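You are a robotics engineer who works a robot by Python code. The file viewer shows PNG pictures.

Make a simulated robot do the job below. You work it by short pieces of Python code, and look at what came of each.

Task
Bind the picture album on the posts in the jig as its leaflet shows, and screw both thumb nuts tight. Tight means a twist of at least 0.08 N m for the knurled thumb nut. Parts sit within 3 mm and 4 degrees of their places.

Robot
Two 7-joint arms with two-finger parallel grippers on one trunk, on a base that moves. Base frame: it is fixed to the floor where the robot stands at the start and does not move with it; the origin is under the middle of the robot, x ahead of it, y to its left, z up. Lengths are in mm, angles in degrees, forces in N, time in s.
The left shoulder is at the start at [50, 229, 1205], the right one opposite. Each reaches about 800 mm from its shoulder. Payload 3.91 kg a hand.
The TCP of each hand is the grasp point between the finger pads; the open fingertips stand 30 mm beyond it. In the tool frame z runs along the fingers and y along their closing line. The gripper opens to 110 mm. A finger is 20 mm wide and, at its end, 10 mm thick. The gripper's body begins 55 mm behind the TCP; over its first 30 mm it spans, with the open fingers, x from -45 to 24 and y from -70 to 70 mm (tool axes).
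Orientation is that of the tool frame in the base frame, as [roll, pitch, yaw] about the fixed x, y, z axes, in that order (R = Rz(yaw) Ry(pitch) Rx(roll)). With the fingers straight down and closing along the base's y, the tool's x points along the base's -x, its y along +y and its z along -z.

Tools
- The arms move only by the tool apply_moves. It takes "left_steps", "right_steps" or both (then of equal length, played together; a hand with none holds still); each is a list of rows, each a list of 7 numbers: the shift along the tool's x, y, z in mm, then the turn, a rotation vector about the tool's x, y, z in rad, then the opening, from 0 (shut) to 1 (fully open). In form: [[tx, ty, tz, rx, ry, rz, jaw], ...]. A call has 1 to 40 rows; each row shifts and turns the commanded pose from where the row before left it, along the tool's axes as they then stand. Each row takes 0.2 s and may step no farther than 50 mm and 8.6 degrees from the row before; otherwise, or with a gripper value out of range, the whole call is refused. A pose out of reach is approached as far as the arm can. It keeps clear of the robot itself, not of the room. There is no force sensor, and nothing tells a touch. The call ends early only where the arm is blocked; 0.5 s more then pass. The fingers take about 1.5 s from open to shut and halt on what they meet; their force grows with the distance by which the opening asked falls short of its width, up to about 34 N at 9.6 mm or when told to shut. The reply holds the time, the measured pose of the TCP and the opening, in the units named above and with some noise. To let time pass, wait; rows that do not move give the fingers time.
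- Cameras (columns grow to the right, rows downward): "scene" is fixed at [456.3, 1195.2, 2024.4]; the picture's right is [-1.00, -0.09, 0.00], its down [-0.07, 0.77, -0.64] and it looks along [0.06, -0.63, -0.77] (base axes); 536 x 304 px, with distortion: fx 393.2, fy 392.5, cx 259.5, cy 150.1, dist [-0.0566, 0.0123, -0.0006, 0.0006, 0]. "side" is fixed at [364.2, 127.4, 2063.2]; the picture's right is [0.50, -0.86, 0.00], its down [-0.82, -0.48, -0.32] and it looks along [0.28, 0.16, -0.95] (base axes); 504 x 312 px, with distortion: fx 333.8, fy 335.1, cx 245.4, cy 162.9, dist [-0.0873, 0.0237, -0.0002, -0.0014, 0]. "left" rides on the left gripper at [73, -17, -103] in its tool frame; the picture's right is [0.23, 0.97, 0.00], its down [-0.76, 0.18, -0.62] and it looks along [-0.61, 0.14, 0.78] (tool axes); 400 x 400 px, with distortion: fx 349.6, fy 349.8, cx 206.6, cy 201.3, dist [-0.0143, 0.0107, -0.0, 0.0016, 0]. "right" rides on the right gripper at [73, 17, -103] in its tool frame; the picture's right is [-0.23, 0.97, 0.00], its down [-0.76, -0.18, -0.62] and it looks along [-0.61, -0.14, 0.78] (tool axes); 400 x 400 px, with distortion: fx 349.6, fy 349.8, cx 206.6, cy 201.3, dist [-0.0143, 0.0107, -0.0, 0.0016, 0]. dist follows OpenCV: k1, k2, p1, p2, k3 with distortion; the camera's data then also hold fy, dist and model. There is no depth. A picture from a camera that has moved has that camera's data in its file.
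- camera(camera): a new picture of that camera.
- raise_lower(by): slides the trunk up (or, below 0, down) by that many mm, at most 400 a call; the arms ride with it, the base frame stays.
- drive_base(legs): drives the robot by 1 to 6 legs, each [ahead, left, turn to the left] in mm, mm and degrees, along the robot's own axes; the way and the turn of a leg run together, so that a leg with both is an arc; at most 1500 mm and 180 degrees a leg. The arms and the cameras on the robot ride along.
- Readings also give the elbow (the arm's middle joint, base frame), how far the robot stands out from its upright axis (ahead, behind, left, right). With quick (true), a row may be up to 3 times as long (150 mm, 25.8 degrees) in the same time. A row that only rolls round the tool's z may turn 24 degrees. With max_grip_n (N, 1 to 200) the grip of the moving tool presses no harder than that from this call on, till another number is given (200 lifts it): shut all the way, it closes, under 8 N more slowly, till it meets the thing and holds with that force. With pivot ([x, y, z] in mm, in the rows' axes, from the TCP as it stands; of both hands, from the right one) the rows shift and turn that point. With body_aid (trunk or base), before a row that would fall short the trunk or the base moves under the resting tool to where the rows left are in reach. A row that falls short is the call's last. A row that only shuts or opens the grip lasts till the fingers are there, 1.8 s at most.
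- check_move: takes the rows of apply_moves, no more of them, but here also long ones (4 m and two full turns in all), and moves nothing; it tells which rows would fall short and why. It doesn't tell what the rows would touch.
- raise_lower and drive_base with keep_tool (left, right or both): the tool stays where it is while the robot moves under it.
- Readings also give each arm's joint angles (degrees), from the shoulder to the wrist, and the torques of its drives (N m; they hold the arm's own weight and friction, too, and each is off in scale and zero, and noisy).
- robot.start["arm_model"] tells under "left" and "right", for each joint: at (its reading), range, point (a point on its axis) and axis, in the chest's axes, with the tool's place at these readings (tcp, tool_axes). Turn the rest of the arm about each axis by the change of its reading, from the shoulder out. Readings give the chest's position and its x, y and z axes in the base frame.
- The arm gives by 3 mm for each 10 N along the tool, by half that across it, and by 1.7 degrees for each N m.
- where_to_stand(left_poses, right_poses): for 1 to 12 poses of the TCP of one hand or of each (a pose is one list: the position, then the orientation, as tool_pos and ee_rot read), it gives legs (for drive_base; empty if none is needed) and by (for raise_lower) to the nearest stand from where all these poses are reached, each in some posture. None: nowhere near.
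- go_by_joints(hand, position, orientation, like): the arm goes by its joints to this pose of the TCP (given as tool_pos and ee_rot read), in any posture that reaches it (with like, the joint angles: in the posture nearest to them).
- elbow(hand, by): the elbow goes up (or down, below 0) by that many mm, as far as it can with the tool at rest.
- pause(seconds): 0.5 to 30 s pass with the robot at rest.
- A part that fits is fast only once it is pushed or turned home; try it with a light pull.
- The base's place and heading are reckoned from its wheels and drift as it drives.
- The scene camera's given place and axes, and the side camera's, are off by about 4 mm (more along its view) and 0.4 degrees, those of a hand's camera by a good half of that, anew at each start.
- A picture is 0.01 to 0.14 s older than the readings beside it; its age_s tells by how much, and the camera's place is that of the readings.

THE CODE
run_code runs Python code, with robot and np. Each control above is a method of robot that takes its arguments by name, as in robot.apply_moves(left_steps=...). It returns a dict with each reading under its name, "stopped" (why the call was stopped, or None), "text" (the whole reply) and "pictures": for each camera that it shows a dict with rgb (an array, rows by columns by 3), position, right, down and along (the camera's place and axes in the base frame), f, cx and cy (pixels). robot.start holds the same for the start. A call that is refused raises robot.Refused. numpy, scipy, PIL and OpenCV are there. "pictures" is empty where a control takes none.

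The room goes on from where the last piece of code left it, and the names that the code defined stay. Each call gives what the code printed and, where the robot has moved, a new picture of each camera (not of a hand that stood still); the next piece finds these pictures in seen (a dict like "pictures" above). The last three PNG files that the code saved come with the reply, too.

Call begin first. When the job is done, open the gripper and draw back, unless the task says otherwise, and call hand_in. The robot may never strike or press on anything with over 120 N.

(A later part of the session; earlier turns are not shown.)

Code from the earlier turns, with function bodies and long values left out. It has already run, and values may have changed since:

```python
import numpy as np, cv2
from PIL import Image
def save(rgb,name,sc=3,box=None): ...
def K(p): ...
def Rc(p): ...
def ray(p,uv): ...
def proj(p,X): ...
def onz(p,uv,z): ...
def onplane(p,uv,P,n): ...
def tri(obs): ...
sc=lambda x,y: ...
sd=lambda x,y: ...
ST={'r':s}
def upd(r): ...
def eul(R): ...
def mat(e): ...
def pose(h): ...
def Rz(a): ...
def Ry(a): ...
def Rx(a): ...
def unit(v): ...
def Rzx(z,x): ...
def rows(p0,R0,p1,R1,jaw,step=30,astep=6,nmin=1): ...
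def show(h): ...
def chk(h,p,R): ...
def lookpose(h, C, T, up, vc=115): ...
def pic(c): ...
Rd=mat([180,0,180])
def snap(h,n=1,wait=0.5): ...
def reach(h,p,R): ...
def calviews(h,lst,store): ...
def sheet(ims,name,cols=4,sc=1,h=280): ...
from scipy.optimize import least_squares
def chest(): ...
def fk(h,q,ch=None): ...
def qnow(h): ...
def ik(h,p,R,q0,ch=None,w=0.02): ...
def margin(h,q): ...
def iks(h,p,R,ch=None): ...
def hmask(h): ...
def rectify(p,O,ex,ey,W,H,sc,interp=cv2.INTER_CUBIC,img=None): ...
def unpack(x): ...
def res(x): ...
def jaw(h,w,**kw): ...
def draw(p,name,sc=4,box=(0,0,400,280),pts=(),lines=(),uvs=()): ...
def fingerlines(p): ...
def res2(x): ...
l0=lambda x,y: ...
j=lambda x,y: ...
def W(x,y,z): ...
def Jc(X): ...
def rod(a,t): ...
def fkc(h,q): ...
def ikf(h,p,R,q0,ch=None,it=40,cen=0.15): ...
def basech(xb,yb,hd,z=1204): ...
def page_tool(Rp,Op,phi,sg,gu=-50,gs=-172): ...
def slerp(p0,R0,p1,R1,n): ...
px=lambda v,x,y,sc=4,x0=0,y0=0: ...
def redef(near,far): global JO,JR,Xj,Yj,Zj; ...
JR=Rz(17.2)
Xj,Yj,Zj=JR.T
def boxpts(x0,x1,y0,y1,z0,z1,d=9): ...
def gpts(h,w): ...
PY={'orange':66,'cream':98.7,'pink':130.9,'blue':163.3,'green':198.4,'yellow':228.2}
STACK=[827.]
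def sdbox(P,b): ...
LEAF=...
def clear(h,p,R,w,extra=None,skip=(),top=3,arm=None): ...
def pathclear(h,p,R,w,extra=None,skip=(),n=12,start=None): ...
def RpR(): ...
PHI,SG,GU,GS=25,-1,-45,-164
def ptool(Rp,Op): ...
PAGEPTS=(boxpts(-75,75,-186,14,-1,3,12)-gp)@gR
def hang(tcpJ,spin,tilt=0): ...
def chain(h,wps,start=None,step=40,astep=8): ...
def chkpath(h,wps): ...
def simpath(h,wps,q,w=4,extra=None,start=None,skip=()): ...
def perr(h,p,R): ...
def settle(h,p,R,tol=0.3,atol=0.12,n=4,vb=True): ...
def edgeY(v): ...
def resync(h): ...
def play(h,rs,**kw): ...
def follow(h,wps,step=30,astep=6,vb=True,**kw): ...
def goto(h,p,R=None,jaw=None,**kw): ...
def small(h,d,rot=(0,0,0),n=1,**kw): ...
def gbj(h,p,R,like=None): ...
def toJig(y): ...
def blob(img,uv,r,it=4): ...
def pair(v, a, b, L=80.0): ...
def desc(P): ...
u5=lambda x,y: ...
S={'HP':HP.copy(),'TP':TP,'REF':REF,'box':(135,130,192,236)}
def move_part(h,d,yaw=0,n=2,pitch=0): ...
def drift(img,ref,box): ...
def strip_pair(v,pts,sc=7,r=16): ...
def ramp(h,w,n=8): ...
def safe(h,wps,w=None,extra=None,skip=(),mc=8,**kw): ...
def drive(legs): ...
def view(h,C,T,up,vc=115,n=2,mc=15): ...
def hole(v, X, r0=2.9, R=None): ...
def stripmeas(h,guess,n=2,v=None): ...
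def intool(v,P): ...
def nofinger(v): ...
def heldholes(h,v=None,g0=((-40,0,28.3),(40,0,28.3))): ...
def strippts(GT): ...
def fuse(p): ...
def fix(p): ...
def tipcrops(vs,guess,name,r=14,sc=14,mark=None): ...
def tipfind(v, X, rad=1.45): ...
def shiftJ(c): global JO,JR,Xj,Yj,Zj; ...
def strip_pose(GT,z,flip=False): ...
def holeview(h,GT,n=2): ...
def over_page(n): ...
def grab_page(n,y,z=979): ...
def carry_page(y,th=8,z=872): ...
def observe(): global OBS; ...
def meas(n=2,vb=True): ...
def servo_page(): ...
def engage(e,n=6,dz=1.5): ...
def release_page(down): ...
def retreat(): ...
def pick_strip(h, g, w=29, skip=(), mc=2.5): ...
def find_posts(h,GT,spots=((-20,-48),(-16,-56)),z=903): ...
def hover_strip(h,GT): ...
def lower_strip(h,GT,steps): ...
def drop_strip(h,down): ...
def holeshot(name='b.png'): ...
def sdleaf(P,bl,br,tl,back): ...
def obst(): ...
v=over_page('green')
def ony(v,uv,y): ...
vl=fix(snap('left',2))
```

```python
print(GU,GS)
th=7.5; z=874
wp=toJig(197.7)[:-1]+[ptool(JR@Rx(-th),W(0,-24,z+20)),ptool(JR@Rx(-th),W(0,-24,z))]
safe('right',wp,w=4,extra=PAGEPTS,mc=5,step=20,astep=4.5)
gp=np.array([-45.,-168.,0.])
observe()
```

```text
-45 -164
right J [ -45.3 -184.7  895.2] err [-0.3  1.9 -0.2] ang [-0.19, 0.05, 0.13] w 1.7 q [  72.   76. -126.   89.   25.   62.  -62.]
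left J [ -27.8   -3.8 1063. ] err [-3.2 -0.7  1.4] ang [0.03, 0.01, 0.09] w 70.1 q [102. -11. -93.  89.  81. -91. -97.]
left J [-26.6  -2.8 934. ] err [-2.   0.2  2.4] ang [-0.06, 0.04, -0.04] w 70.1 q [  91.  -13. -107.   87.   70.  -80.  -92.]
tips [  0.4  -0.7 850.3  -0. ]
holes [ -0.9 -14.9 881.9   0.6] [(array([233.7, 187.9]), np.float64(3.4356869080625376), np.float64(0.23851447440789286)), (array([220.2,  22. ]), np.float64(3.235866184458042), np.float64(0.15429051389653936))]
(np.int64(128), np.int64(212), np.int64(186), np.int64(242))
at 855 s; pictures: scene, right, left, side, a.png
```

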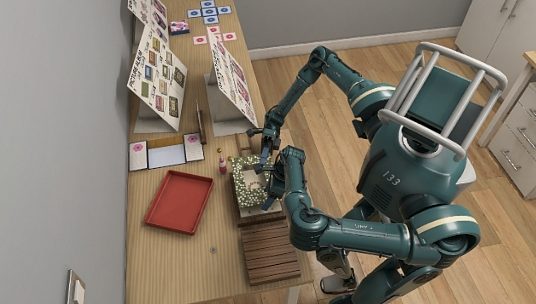

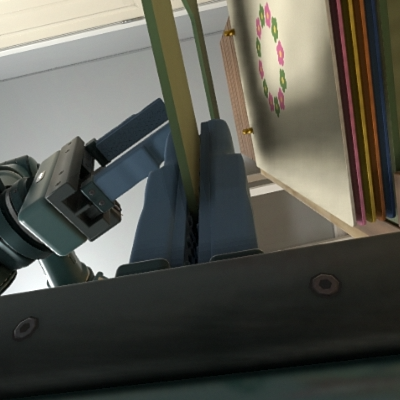

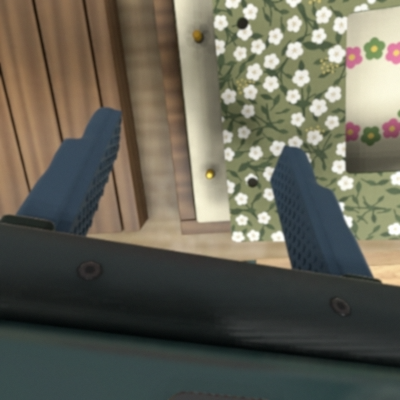

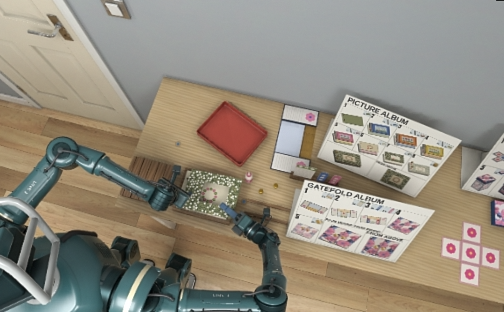

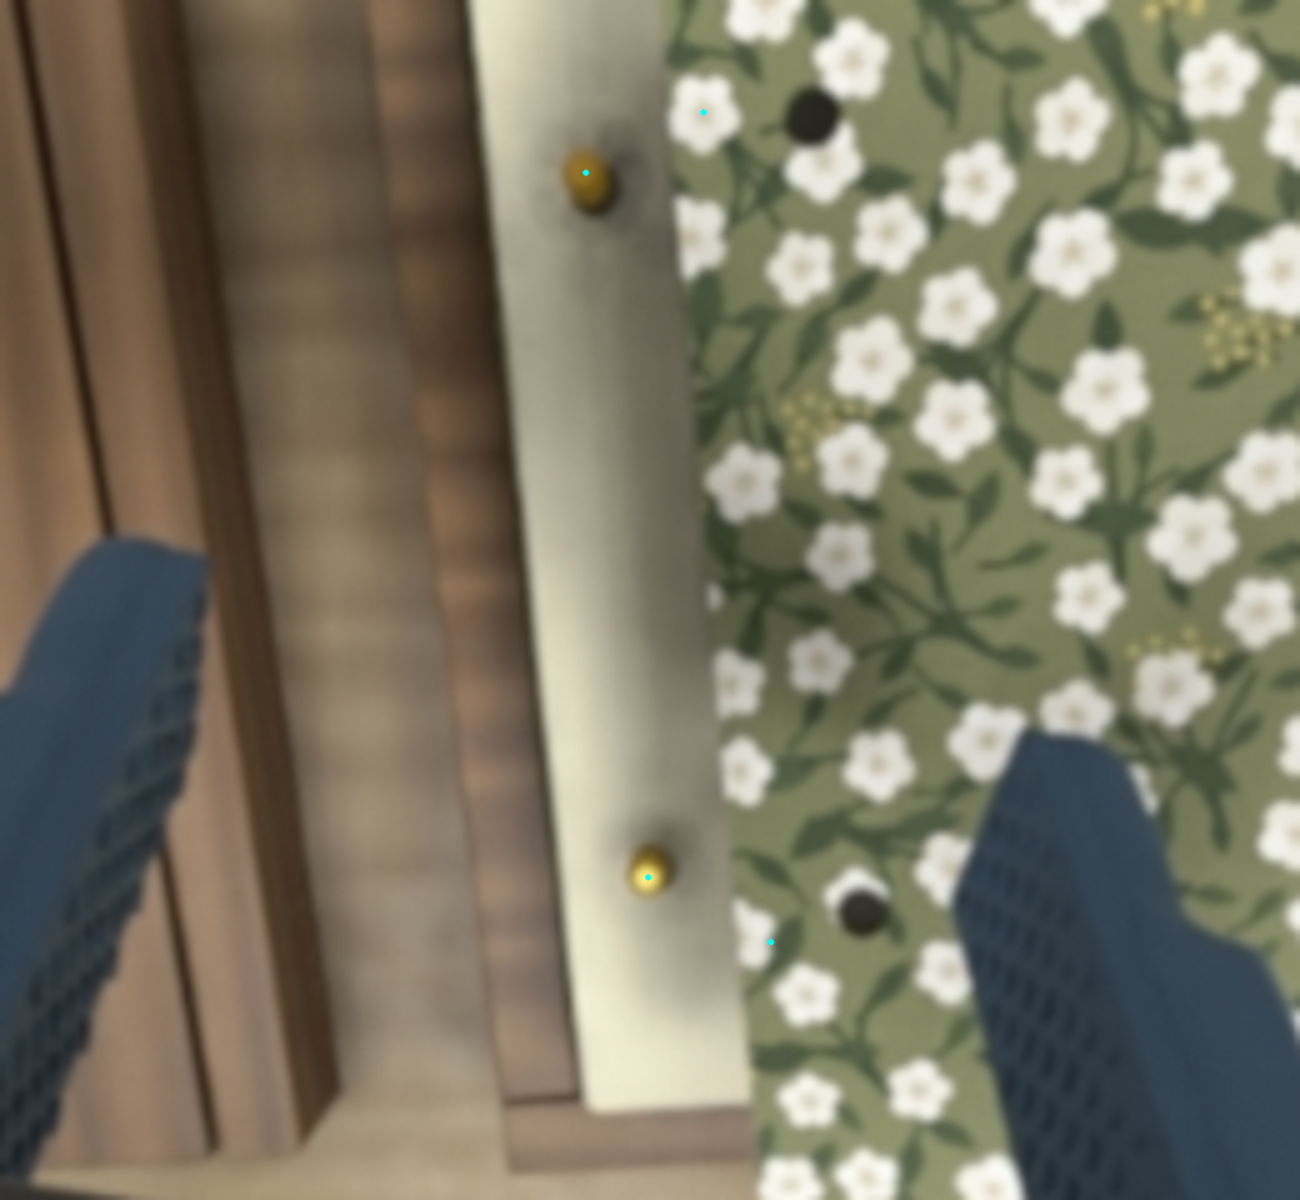

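```python
v=S['REF']
HPg=pair(v,(252.2,182.6),(242.0,22.8)); print(desc(HPg))
Yt=JR@Rx(-7.5)@np.array([0,1.,0])
def rect(v,X,N=192,sc=8):
    O=X-Xj*N/2/sc-Yt*N/2/sc
    return rectify(v,O,Xj,Yt,N,N,sc,img=np.asarray(v['rgb'],np.float32))
def darkfit(v,X):
    sc=8;N=192; X=np.array(X,float)
    for it in range(2):
        im=rect(v,X).mean(2); c=np.array([N/2,N/2.]); rr=np.arange(0.5,4.6,.05); pts=[]; ins=im[90:102,90:102].mean()
        for a in np.linspace(0,2*np.pi,48,endpoint=False):
            pr=cv2.remap(im,(c[0]+rr*sc*np.cos(a)).astype(np.float32)[None],(c[1]+rr*sc*np.sin(a)).astype(np.float32)[None],cv2.INTER_LINEAR)[0]
            out=pr[(rr>3.6)&(rr<4.0)].mean()
            if out-ins<25: continue
            i=np.argmax(pr>(ins+out)/2); pts.append(rr[i]*np.array([np.cos(a),np.sin(a)]))
        pts=np.array(pts); f=least_squares(lambda x:np.linalg.norm(pts-x[:2],axis=1)-x[2],[0,0,2.9],loss='cauchy',f_scale=.15)
        X=X+Xj*f.x[0]+Yt*f.x[1]
    return X,f.x[2],np.median(np.abs(f.fun))
fs=[darkfit(v,g) for g in HPg]; print([f[1:] for f in fs])
S['HP']=pair(v,proj(v,fs[0][0])[0],proj(v,fs[1][0])[0]); print(desc(S['HP']))
TPL=[rect(v,g) for g in S['HP']]
ims=[]
for t in TPL:
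    im=cv2.resize(np.clip(t,0,255).astype(np.uint8),None,fx=3,fy=3,interpolation=cv2.INTER_CUBIC); cv2.circle(im,(289,289),72,(255,0,0),1); ims.append(im)
Image.fromarray(np.hstack(ims)).save('a.png')
```

```text
[ -0.8 -25.3 873.6   0.5]
[(np.float64(2.6861827113027714), np.float64(0.06836294561429845)), (np.float64(2.69084856737344), np.float64(0.038484658909230474))]
[ -0.7 -25.3 873.    0.5]
at 855 s; pictures: a.png
```

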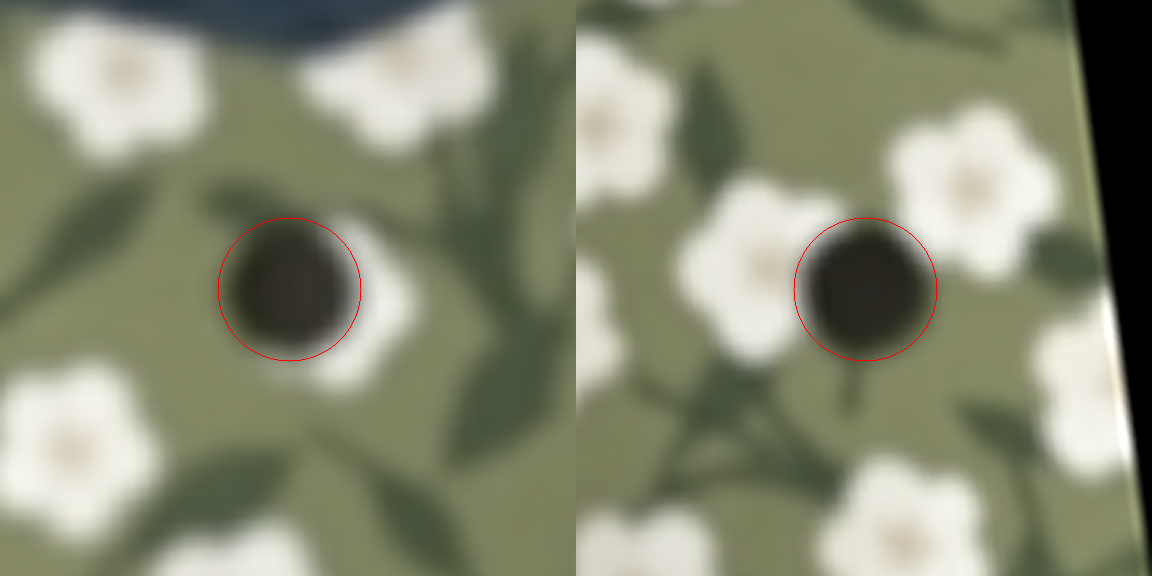

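```python
def track(v,X,k):
    sc=8; T=TPL[k][28:164,28:164].mean(2).astype(np.float32); d=np.hypot(*np.mgrid[-68:68,-68:68])/sc
    M=((d>3.6)&(d<8.4)).astype(np.float32)
    im=rect(v,X,N=216).mean(2).astype(np.float32)
    m=cv2.matchTemplate(im,T,cv2.TM_CCOEFF_NORMED,mask=M); j,i=np.unravel_index(np.nanargmax(m),m.shape)
    q=lambda a,b,c:0.5*(a-c)/(a-2*b+c)
    di=q(*m[j,i-1:i+2]) if 0<i<80 else 0; dj=q(*m[j-1:j+2,i]) if 0<j<80 else 0
    return proj(v,X+Xj*(i+di-40)/sc+Yt*(j+dj-40)/sc)[0],float(m[j,i]),0
S['box']=(122,205,186,236)
meas_old=meas
def meas(n=2,vb=True):
    v=snap('left',n); dr,cc=drift(v['rgb'],S['REF']['rgb'],S['box'])
    q=dict(S['REF']); q['rgb']=v['rgb']; S['v']=q
    if cc>0.8: q['cx']=q['cx']+dr[0]; q['cy']=q['cy']+dr[1]
    P=S['HP']
    for it in range(2):
        hs=[track(q,P[k],k) for k in range(2)]; P=pair(q,hs[0][0],hs[1][0])
    S['hs']=hs
    if min(h[1] for h in hs)<0.85: raise RuntimeError(f'lost {hs}')
    S['HP']=P; e=desc(S['HP'])-desc(S['TP'])
    if vb: print('off',e,'drift',dr,round(cc,2),'cc',round(hs[0][1],3),round(hs[1][1],3))
    return e
e=meas()
move_part('right',[-e[0],-e[1],14-e[2]],-e[3]); e=meas()
holeshot(); draw(S['v'],'a.png',5,(80,0,340,240),uvs=S['tips']+[h[0] for h in S['hs']]);
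```

```text
off [ -1.1 -24.6  22.7   0.5] drift [0. 0.] 1.0 cc 1.0 1.0
off [ 0.4 -0.3 13.4 -0. ] drift [ 0. -0.] 1.0 cc 0.995 0.996
at 857 s; pictures: scene, right, side, b.png, a.png
```

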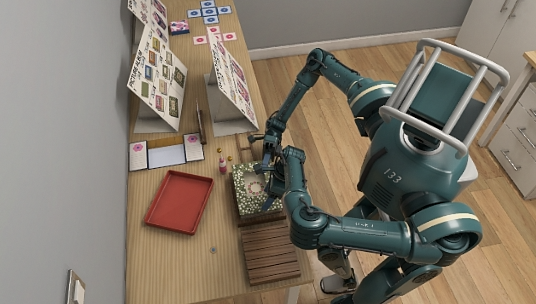

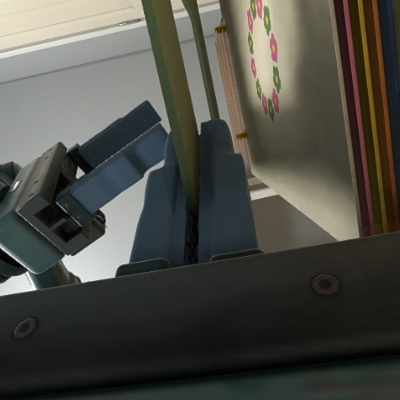

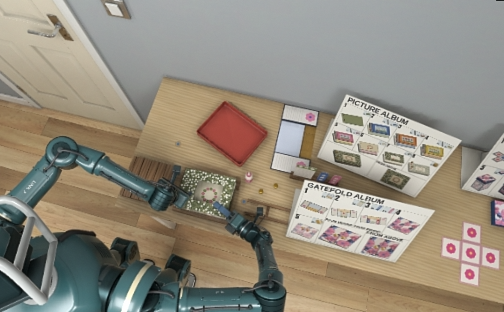

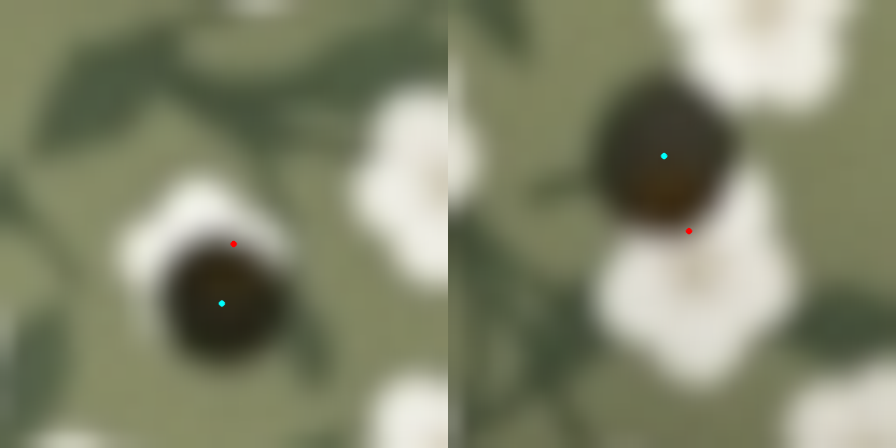

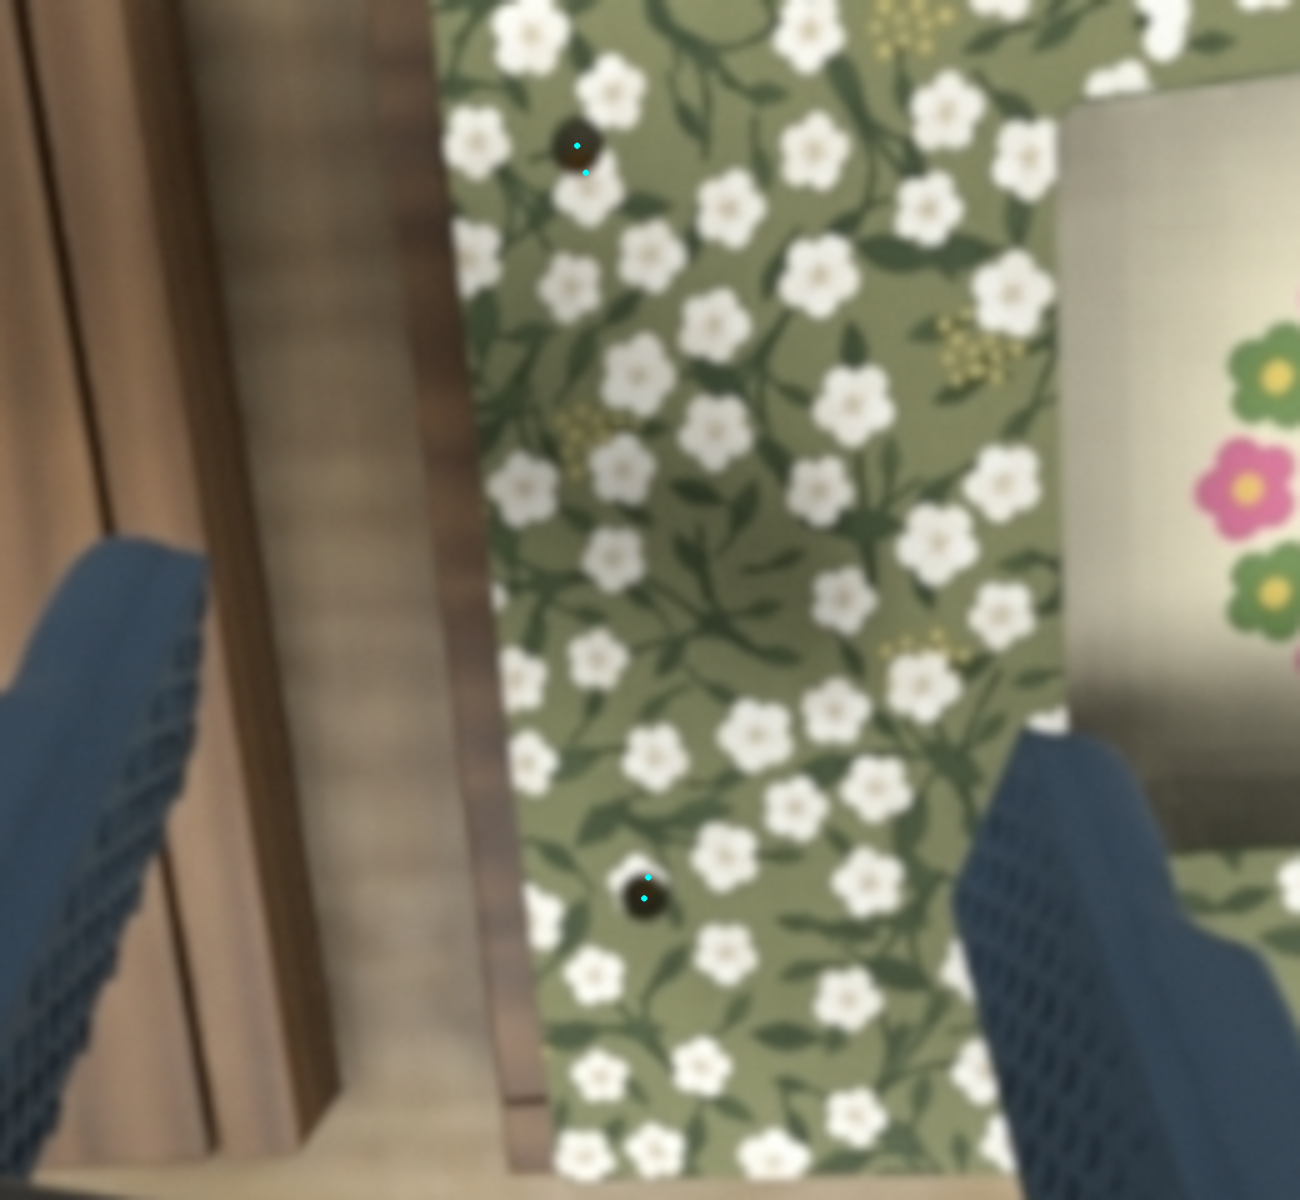

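```python
for i in range(14):
    bad=np.hypot(e[0],e[1])>0.55
    if e[2]<5.2 and not bad: break
    dz=-min(1.5,max(0,e[2]-4.2)) if (e[2]>7 or not bad) else (-0.8 if e[2]>5.5 else 2.5)
    move_part('right',[-0.55*e[0],-0.55*e[1],dz],n=1); e=meas()
holeshot(); vr=snap('right',2); draw(vr,'a.png',6,(170,0,300,170));
```

```text
off [-0.5 -0.2 12.3 -0. ] drift [ 0.  -0.1] 1.0 cc 0.996 0.996
off [-0.5 -0.1 11.1 -0. ] drift [-0.  -0.1] 1.0 cc 0.996 0.996
off [ 0.4 -0.3  9.1 -0. ] drift [ 0.  -0.1] 1.0 cc 0.995 0.996
off [ 0.5 -0.3  7.8 -0. ] drift [-0.  -0.1] 1.0 cc 0.996 0.996
off [ 0.5 -0.2  6.7 -0. ] drift [-0.  -0.1] 1.0 cc 0.996 0.996
off [-0.5 -0.   5.5 -0. ] drift [ 0.  -0.1] 1.0 cc 0.995 0.996
off [-0.5  0.   4.4 -0. ] drift [-0.  -0.1] 1.0 cc 0.995 0.996
at 864 s; pictures: scene, right, side, b.png, a.png
```

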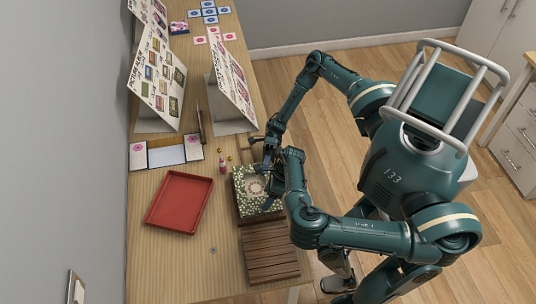

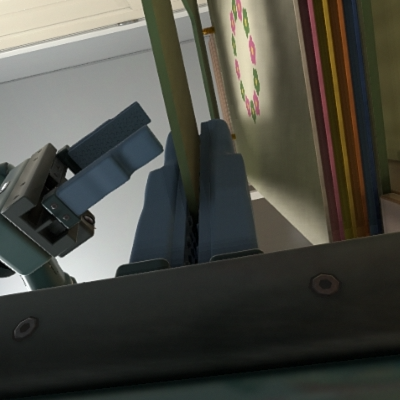

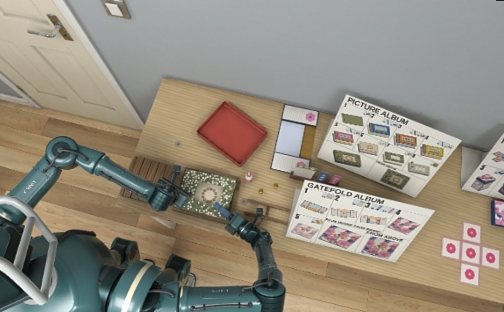

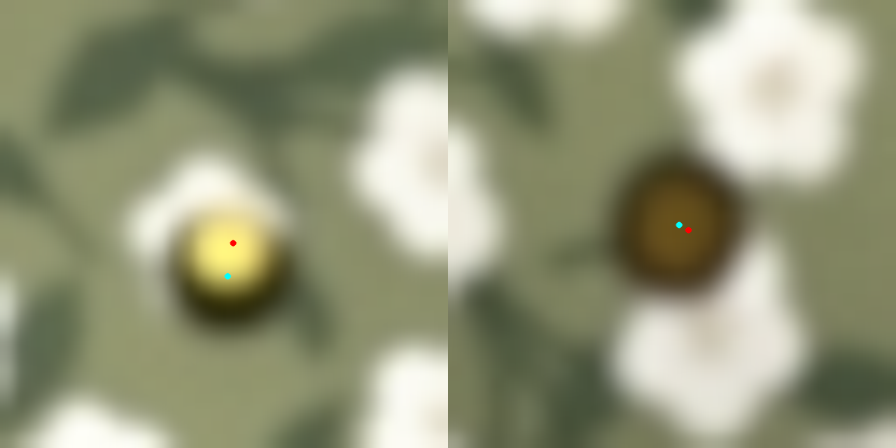

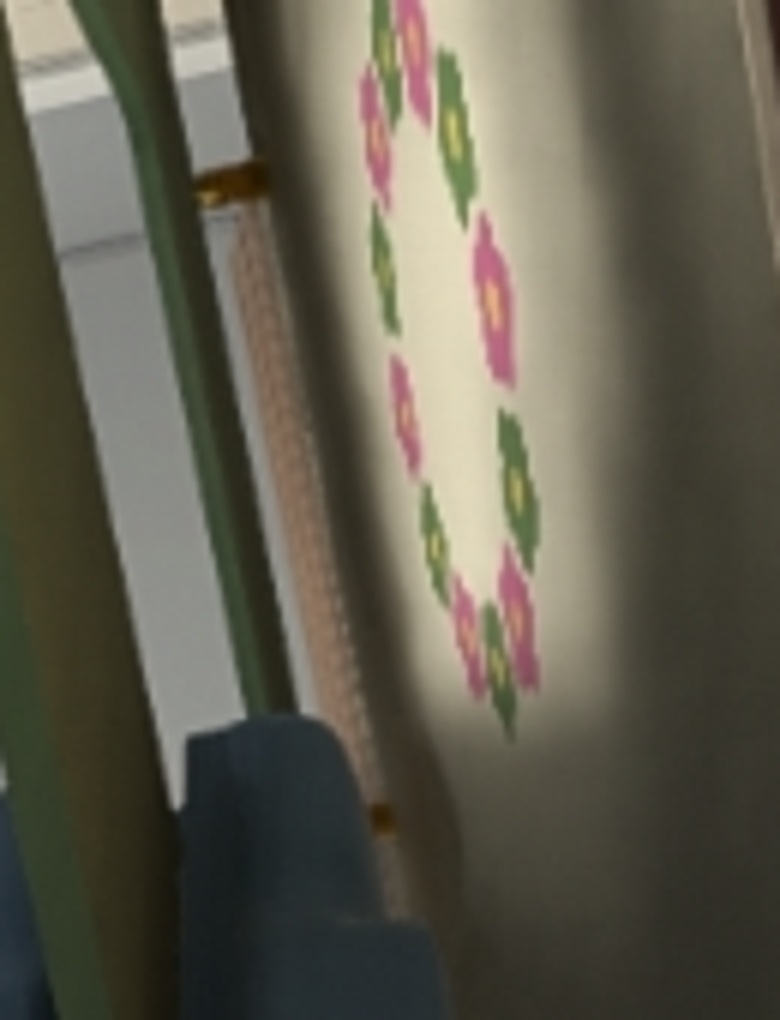

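```python
ims=[]
for k in range(6):
    g=0.4 if k==0 else 0.2
    move_part('right',[-g*e[0],-g*e[1],-1.3],n=1); e=meas(); print('   ',Jc(pose('right')[0]),ST['r']['right_joint torques'])
    ims.append(strip_pair(S['v'],S['tips'][::-1]))
    if e[2]<-2.8: break
Image.fromarray(np.hstack(ims)).save('a.png'); holeshot()
```

```text
off [-0.5 -0.1  3.2 -0. ] drift [-0.  -0.1] 1.0 cc 0.995 0.996
    [ -46.5 -161.   874.4] [8.02, 3.67, 4.6, 0.26, 0.37, 0.95, -0.05]
off [-0.1 -0.   1.6  0. ] drift [ 0.  -0.1] 1.0 cc 0.995 0.996
    [ -45.5 -160.2  872.5] [8.31, 4.55, 4.52, 0.7, 0.36, 0.87, 0.04]
off [0.  0.  0.5 0. ] drift [ 0.  -0.1] 1.0 cc 0.994 0.995
    [ -45.4 -159.6  872.6] [7.67, 4.49, 4.89, 0.8, 0.42, 0.83, -0.03]
off [ 0.1  0.1 -0.8 -0. ] drift [-0.  -0.1] 1.0 cc 0.994 0.994
    [ -44.8 -161.8  871.4] [8.46, 4.48, 4.42, 0.67, 0.36, 0.93, 0.02]
off [ 0.1  0.1 -2.9 -0. ] drift [ 0.  -0.1] 1.0 cc 0.988 0.99
    [ -45.4 -159.9  868.4] [8.06, 4.58, 4.36, 0.71, 0.36, 0.92, 0.04]
at 869 s; pictures: scene, right, side, a.png, b.png
```

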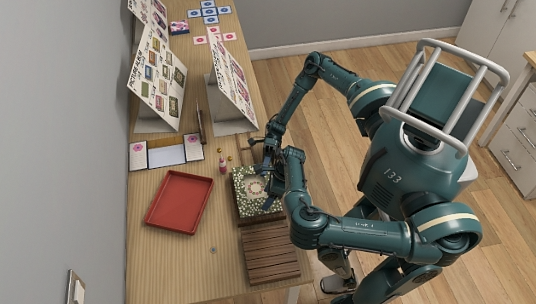

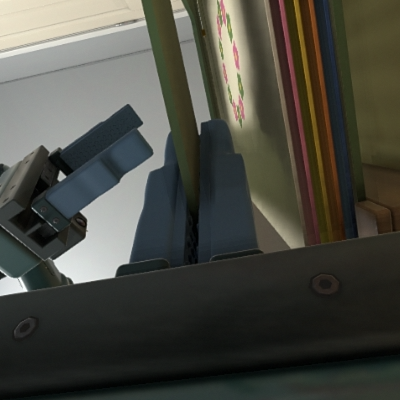

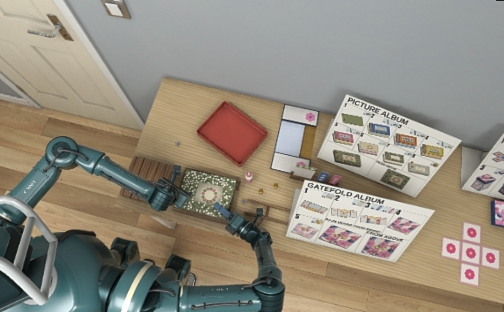

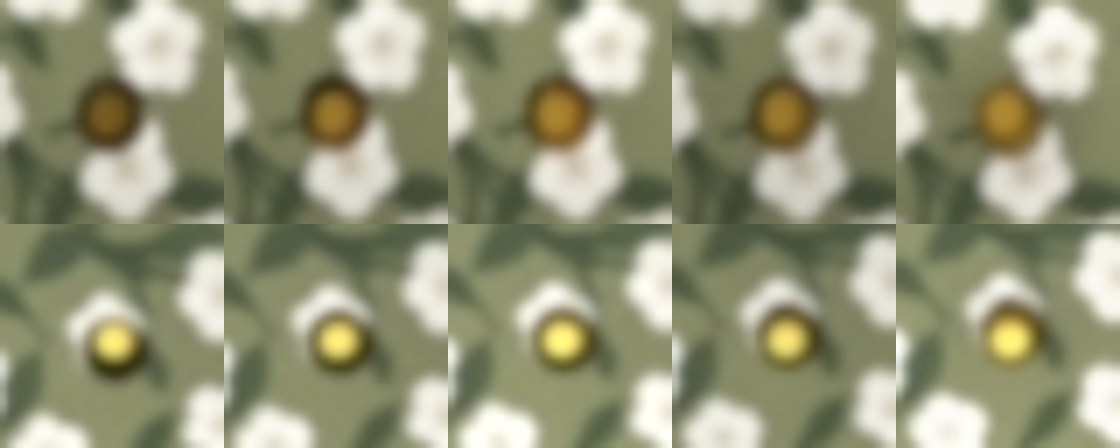

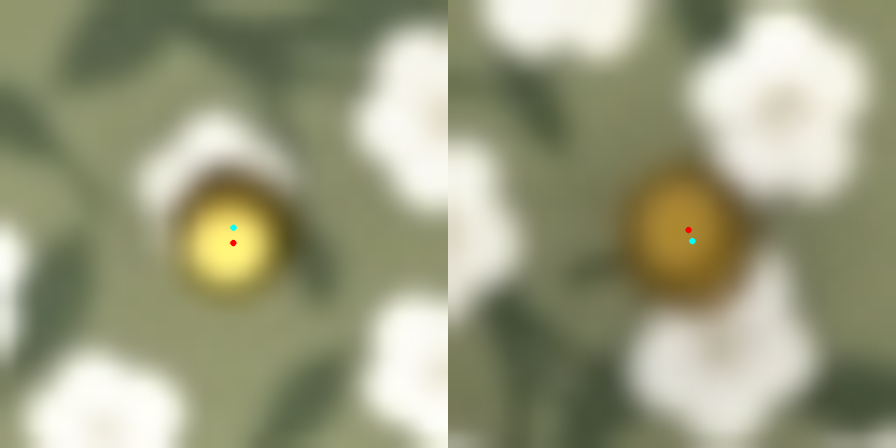

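```python
for k in range(2):
    move_part('right',[0,0,-1.0],n=1); e=meas(); print('   ',Jc(pose('right')[0]),ST['r']['right_joint torques'])
p,R=pose('right'); print(clear('right',p,R,4,top=3),clear('right',p,R,9,top=3))
vr=snap('right',2); draw(vr,'a.png',4,(150,0,400,270));
```

```text
off [ 0.1  0.1 -3.8 -0. ] drift [-0.  -0.1] 1.0 cc 0.978 0.986
    [ -44.8 -159.9  868. ] [8.4, 4.44, 4.41, 1.0, 0.37, 0.84, 0.01]
off [ 0.1  0.2 -4.2 -0. ] drift [-0.  -0.1] 1.0 cc 0.973 0.986
    [ -45.6 -159.9  866.5] [7.9, 4.23, 3.93, 0.25, 0.31, 0.74, 0.0]
[(5.9, 'finger', 'stack'), (8.4, 'body', 'jig'), (14.3, 'body', 'table')] [(3.4, 'finger', 'stack'), (8.4, 'body', 'jig'), (14.3, 'body', 'table')]
at 872 s; pictures: scene, side, a.png
```

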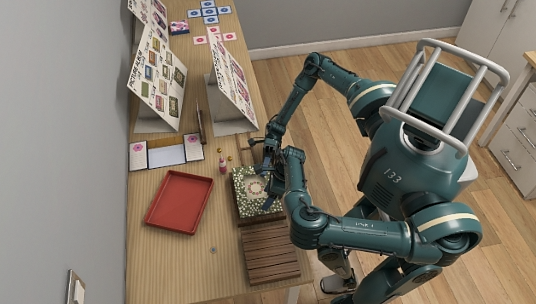

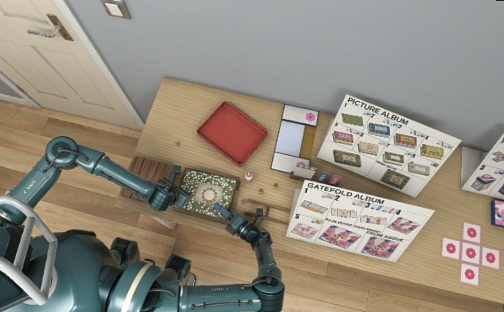

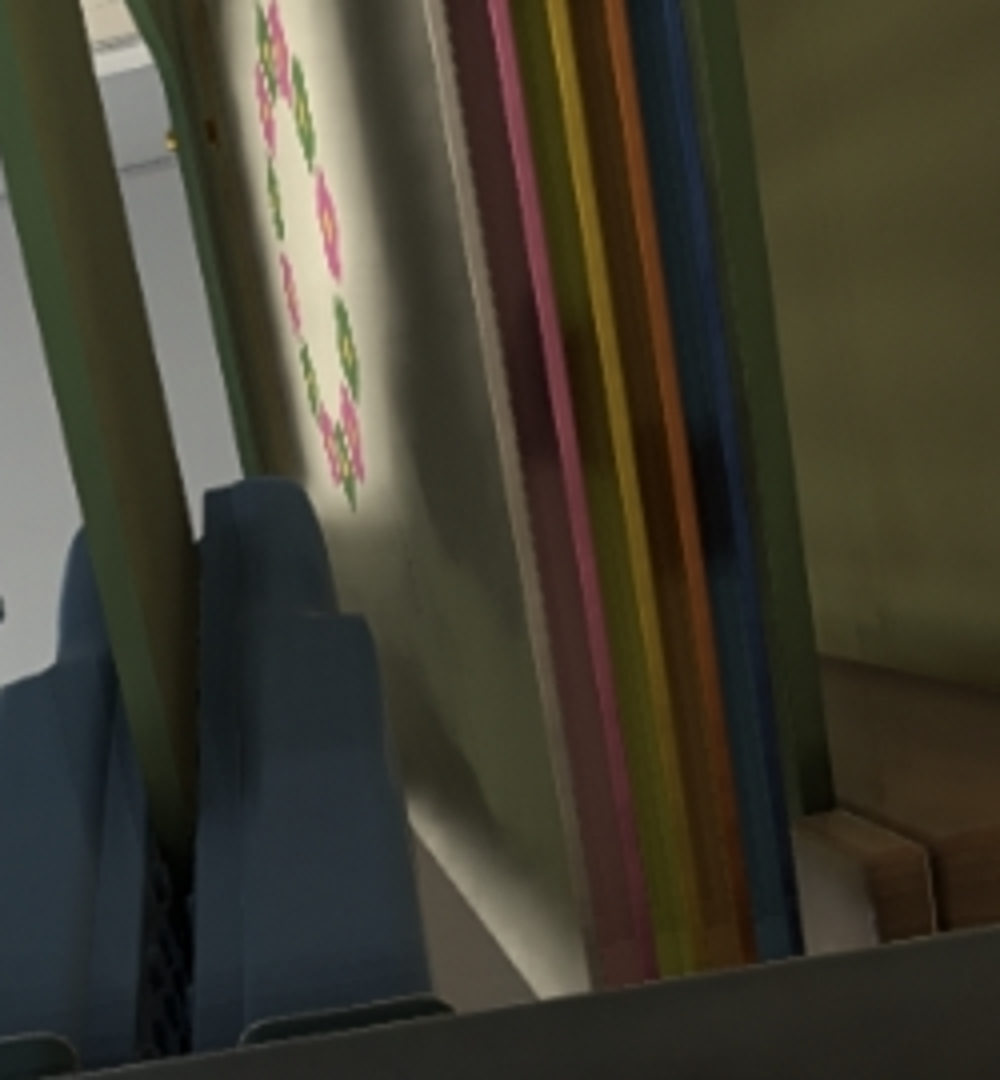

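```python
jaw('right',9); upd(robot.pause(seconds=0.8)); e=meas()
r1=snap('right',1); small('right',(-11,-33,-1),n=11); r2=snap('right',1); e=meas()
print(Jc(pose('right')[0]),clear('right',*pose('right'),9,top=3))
Image.fromarray(np.hstack([draw(x,None,2,(100,0,380,280)) for x in (r1,r2)])).save('a.png')
```

```text
off [ 0.2  0.1 -4.4 -0. ] drift [ 0.  -0.1] 1.0 cc 0.969 0.985
off [-0.4  0.  -4.8 -0. ] drift [ 0.  -0.1] 0.99 cc 0.951 0.984
[ -56.6 -192.6  866.2] [(4.4, 'finger', 'stack'), (14.0, 'body', 'table'), (18.8, 'finger', 'jig')]
at 878 s; pictures: scene, right, side, a.png
```

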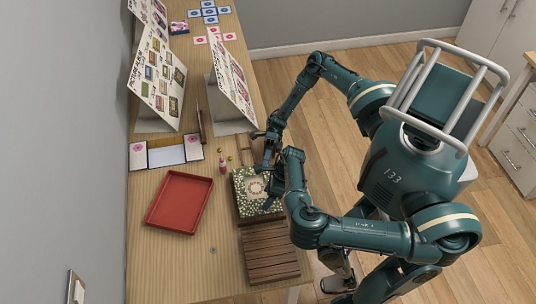

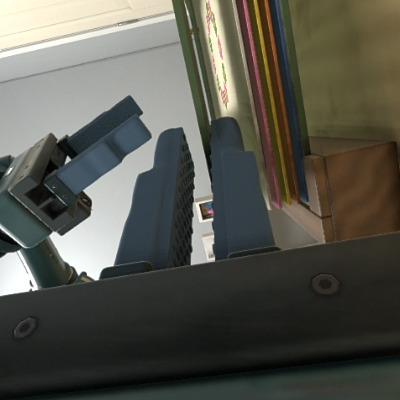

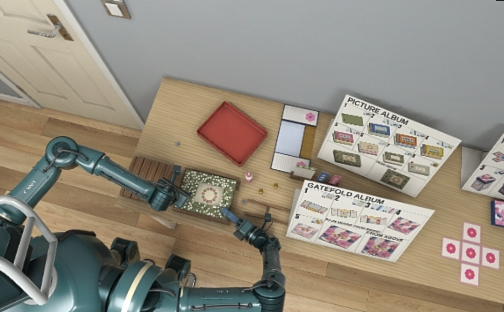

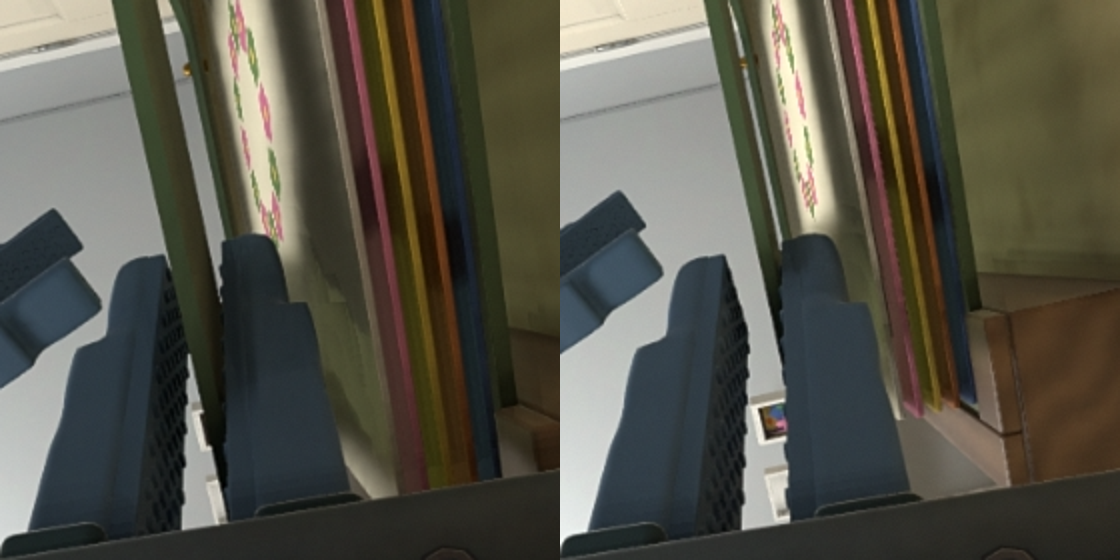

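```python
small('right',(-4,-12,-2.5),n=6); r1=snap('right',1)
small('right',(-7,-22,0),n=12); r2=snap('right',1); e=meas()
Image.fromarray(np.hstack([draw(x,None,2,(100,0,380,280)) for x in (r1,r2)])).save('a.png'); draw(S['v'],'b.png',3,(100,0,400,280));
print(Jc(pose('right')[0]))
```

```text
off [-0.6 -0.3 -5.6 -0. ] drift [ 0.  -0.1] 1.0 cc 0.915 0.977
[ -66.2 -227.3  863.8]
at 883 s; pictures: scene, right, side, a.png, b.png
```

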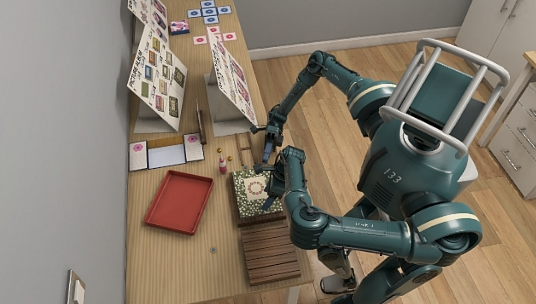

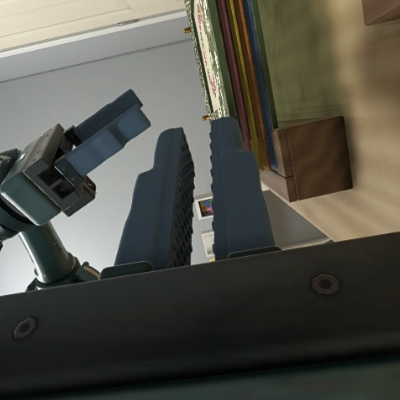

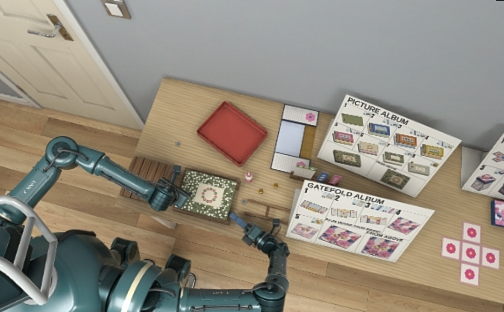

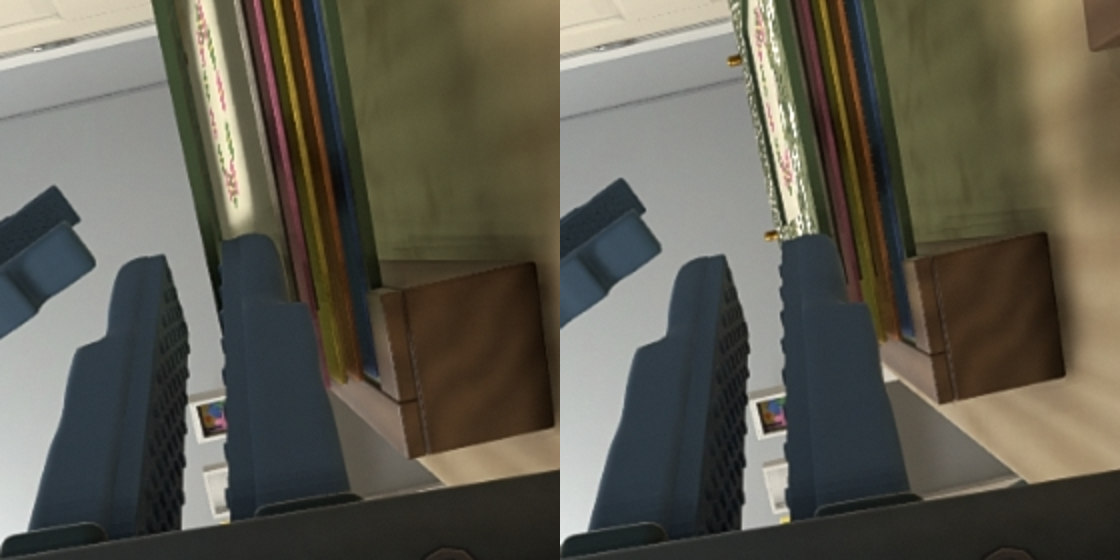

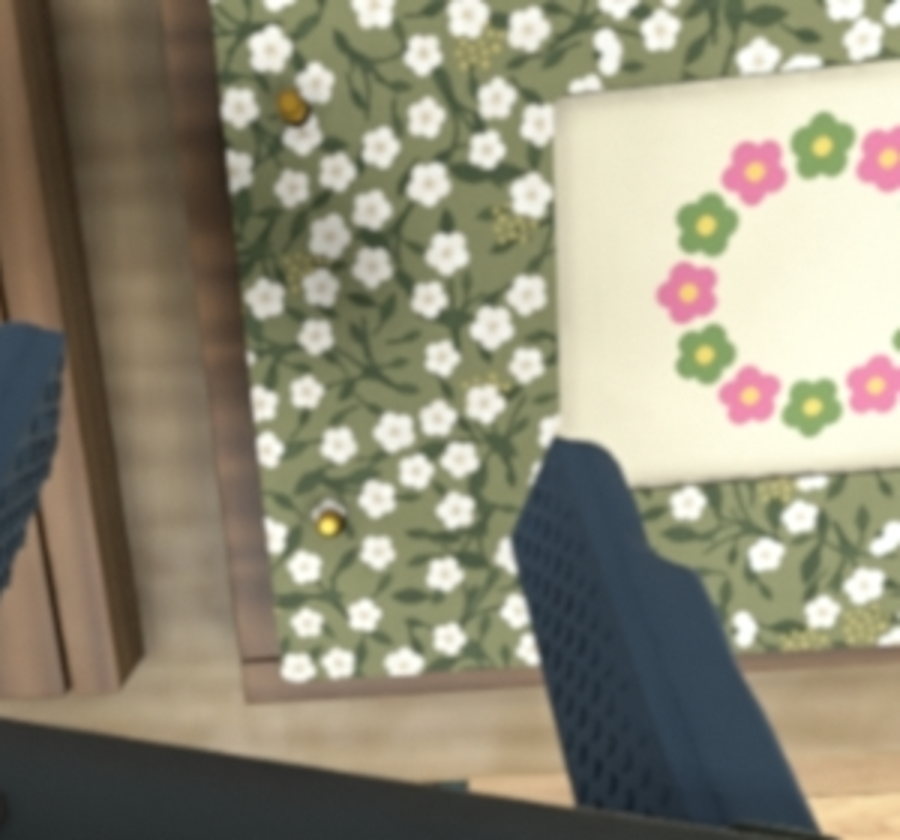

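```python
STACK[0]=845.8
retreat()
for k,b in obst().items(): print(k,b)
print(LEAF)
```

```text
left J [ -63.6  279.1 1170.9] err [-3.6 -0.9  0.9] ang [0.03, 0.09, -0.27] w 70.1 q [ 108.   42.  -78.  118.  113. -104.  -28.]
right J [ -22.  -188.9 1077.6] err [-2.   1.1 -2.4] ang [-0.12, -0.11, 0.12] w 10.1 q [ 85.  93. -80. 122. -73.  58.  29.]
table (-127, 560, -2500, 256, 760, 800)
jig (-87, 87, -198, 25, 800, 827.5)
stack (-75, 75, -186, 14, 800, 845.8)
rack (-83, 83, 52, 245, 800, 825)
bottle (85, 125, -250, -210, 800, 905)
H (-35, 36, -410, -232, 800, 811)
tray (135, 380, -210, -10, 800, 825)
cards (150, 185, -600, -365, 800, 900)
tray2 (190, 380, -10, 45, 800, 825)
wall (478, 600, -2500, 1500, 0, 2500)
{'gate': [(-72, -416, 800), (-72, -830, 800), (80, -416, 1062), 194], 'leaf2': [(266, -465, 800), (197, -880, 800), (416, -490, 1060), 190]}
at 891 s; pictures: scene, right, left, side
```

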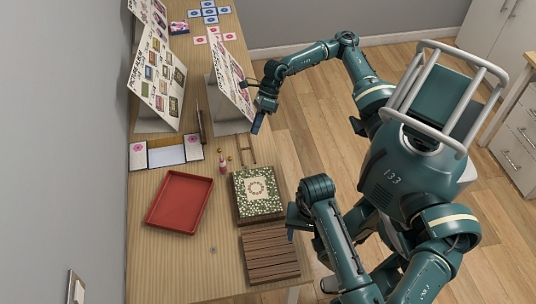

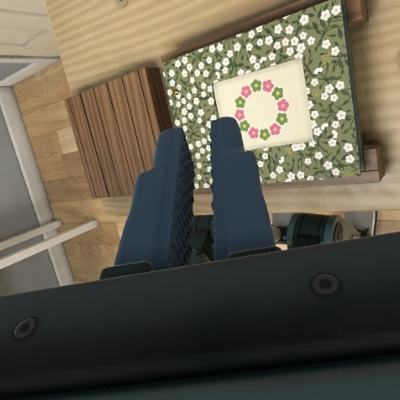

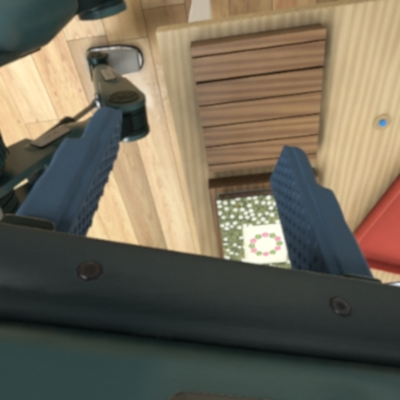

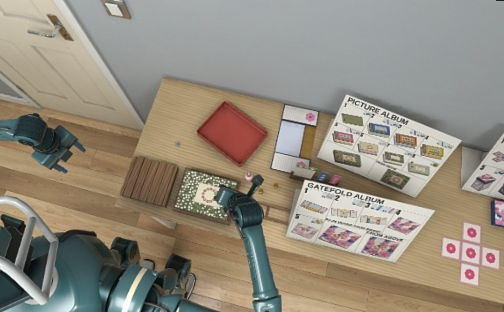

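```python
def Rv(s): return JR@Rz(s)@Rd
print([k for k in ST['r'].keys()])
jaw('right',50)
safe('right',[(W(30,-230,1060),Rv(-130)),(W(60,-275,1000),Rv(-117)),(W(60,-275,935),Rv(-117))],mc=12,step=20)
el=np.array(ST['r']['right_elbow']); print('elbow',Jc(el), clear('right',*pose('right'),50,arm=el,top=5))
v1=fix(snap('right',3))
draw(v1,'a.png',4,pts=[W(72,-283,810),W(107.6,-333,810)]);
```

```text
['stopped', 'text', 'time', 'left_tool_pos', 'left_ee_rot', 'left_gripper_width', 'left_joint angles', 'left_joint torques', 'left_elbow', 'right_tool_pos', 'right_ee_rot', 'right_gripper_width', 'right_joint angles', 'right_joint torques', 'right_elbow', "right joints allow a turn about the tool's z of", 'trunk travel left (down, up)', 'robot x, y, heading', 'stands out', 'chest position', 'chest axes', 'pictures']
right J [  60.6 -275.1  934.4] err [ 0.6 -0.1 -0.6] ang [-0.27, -0.09, -0.07] w 50.1 q [ 80.  64. -90.  85. -94.  80. -43.]
elbow [-225.2 -351.9 1178.6] [(27.7, 'finger', 'bottle'), (77.3, 'body', 'gate'), (84.9, 'body', 'bottle'), (86.9, 'finger', 'stack'), (90.4, 'finger', 'cards')]
at 897 s; pictures: scene, right, side, a.png
```

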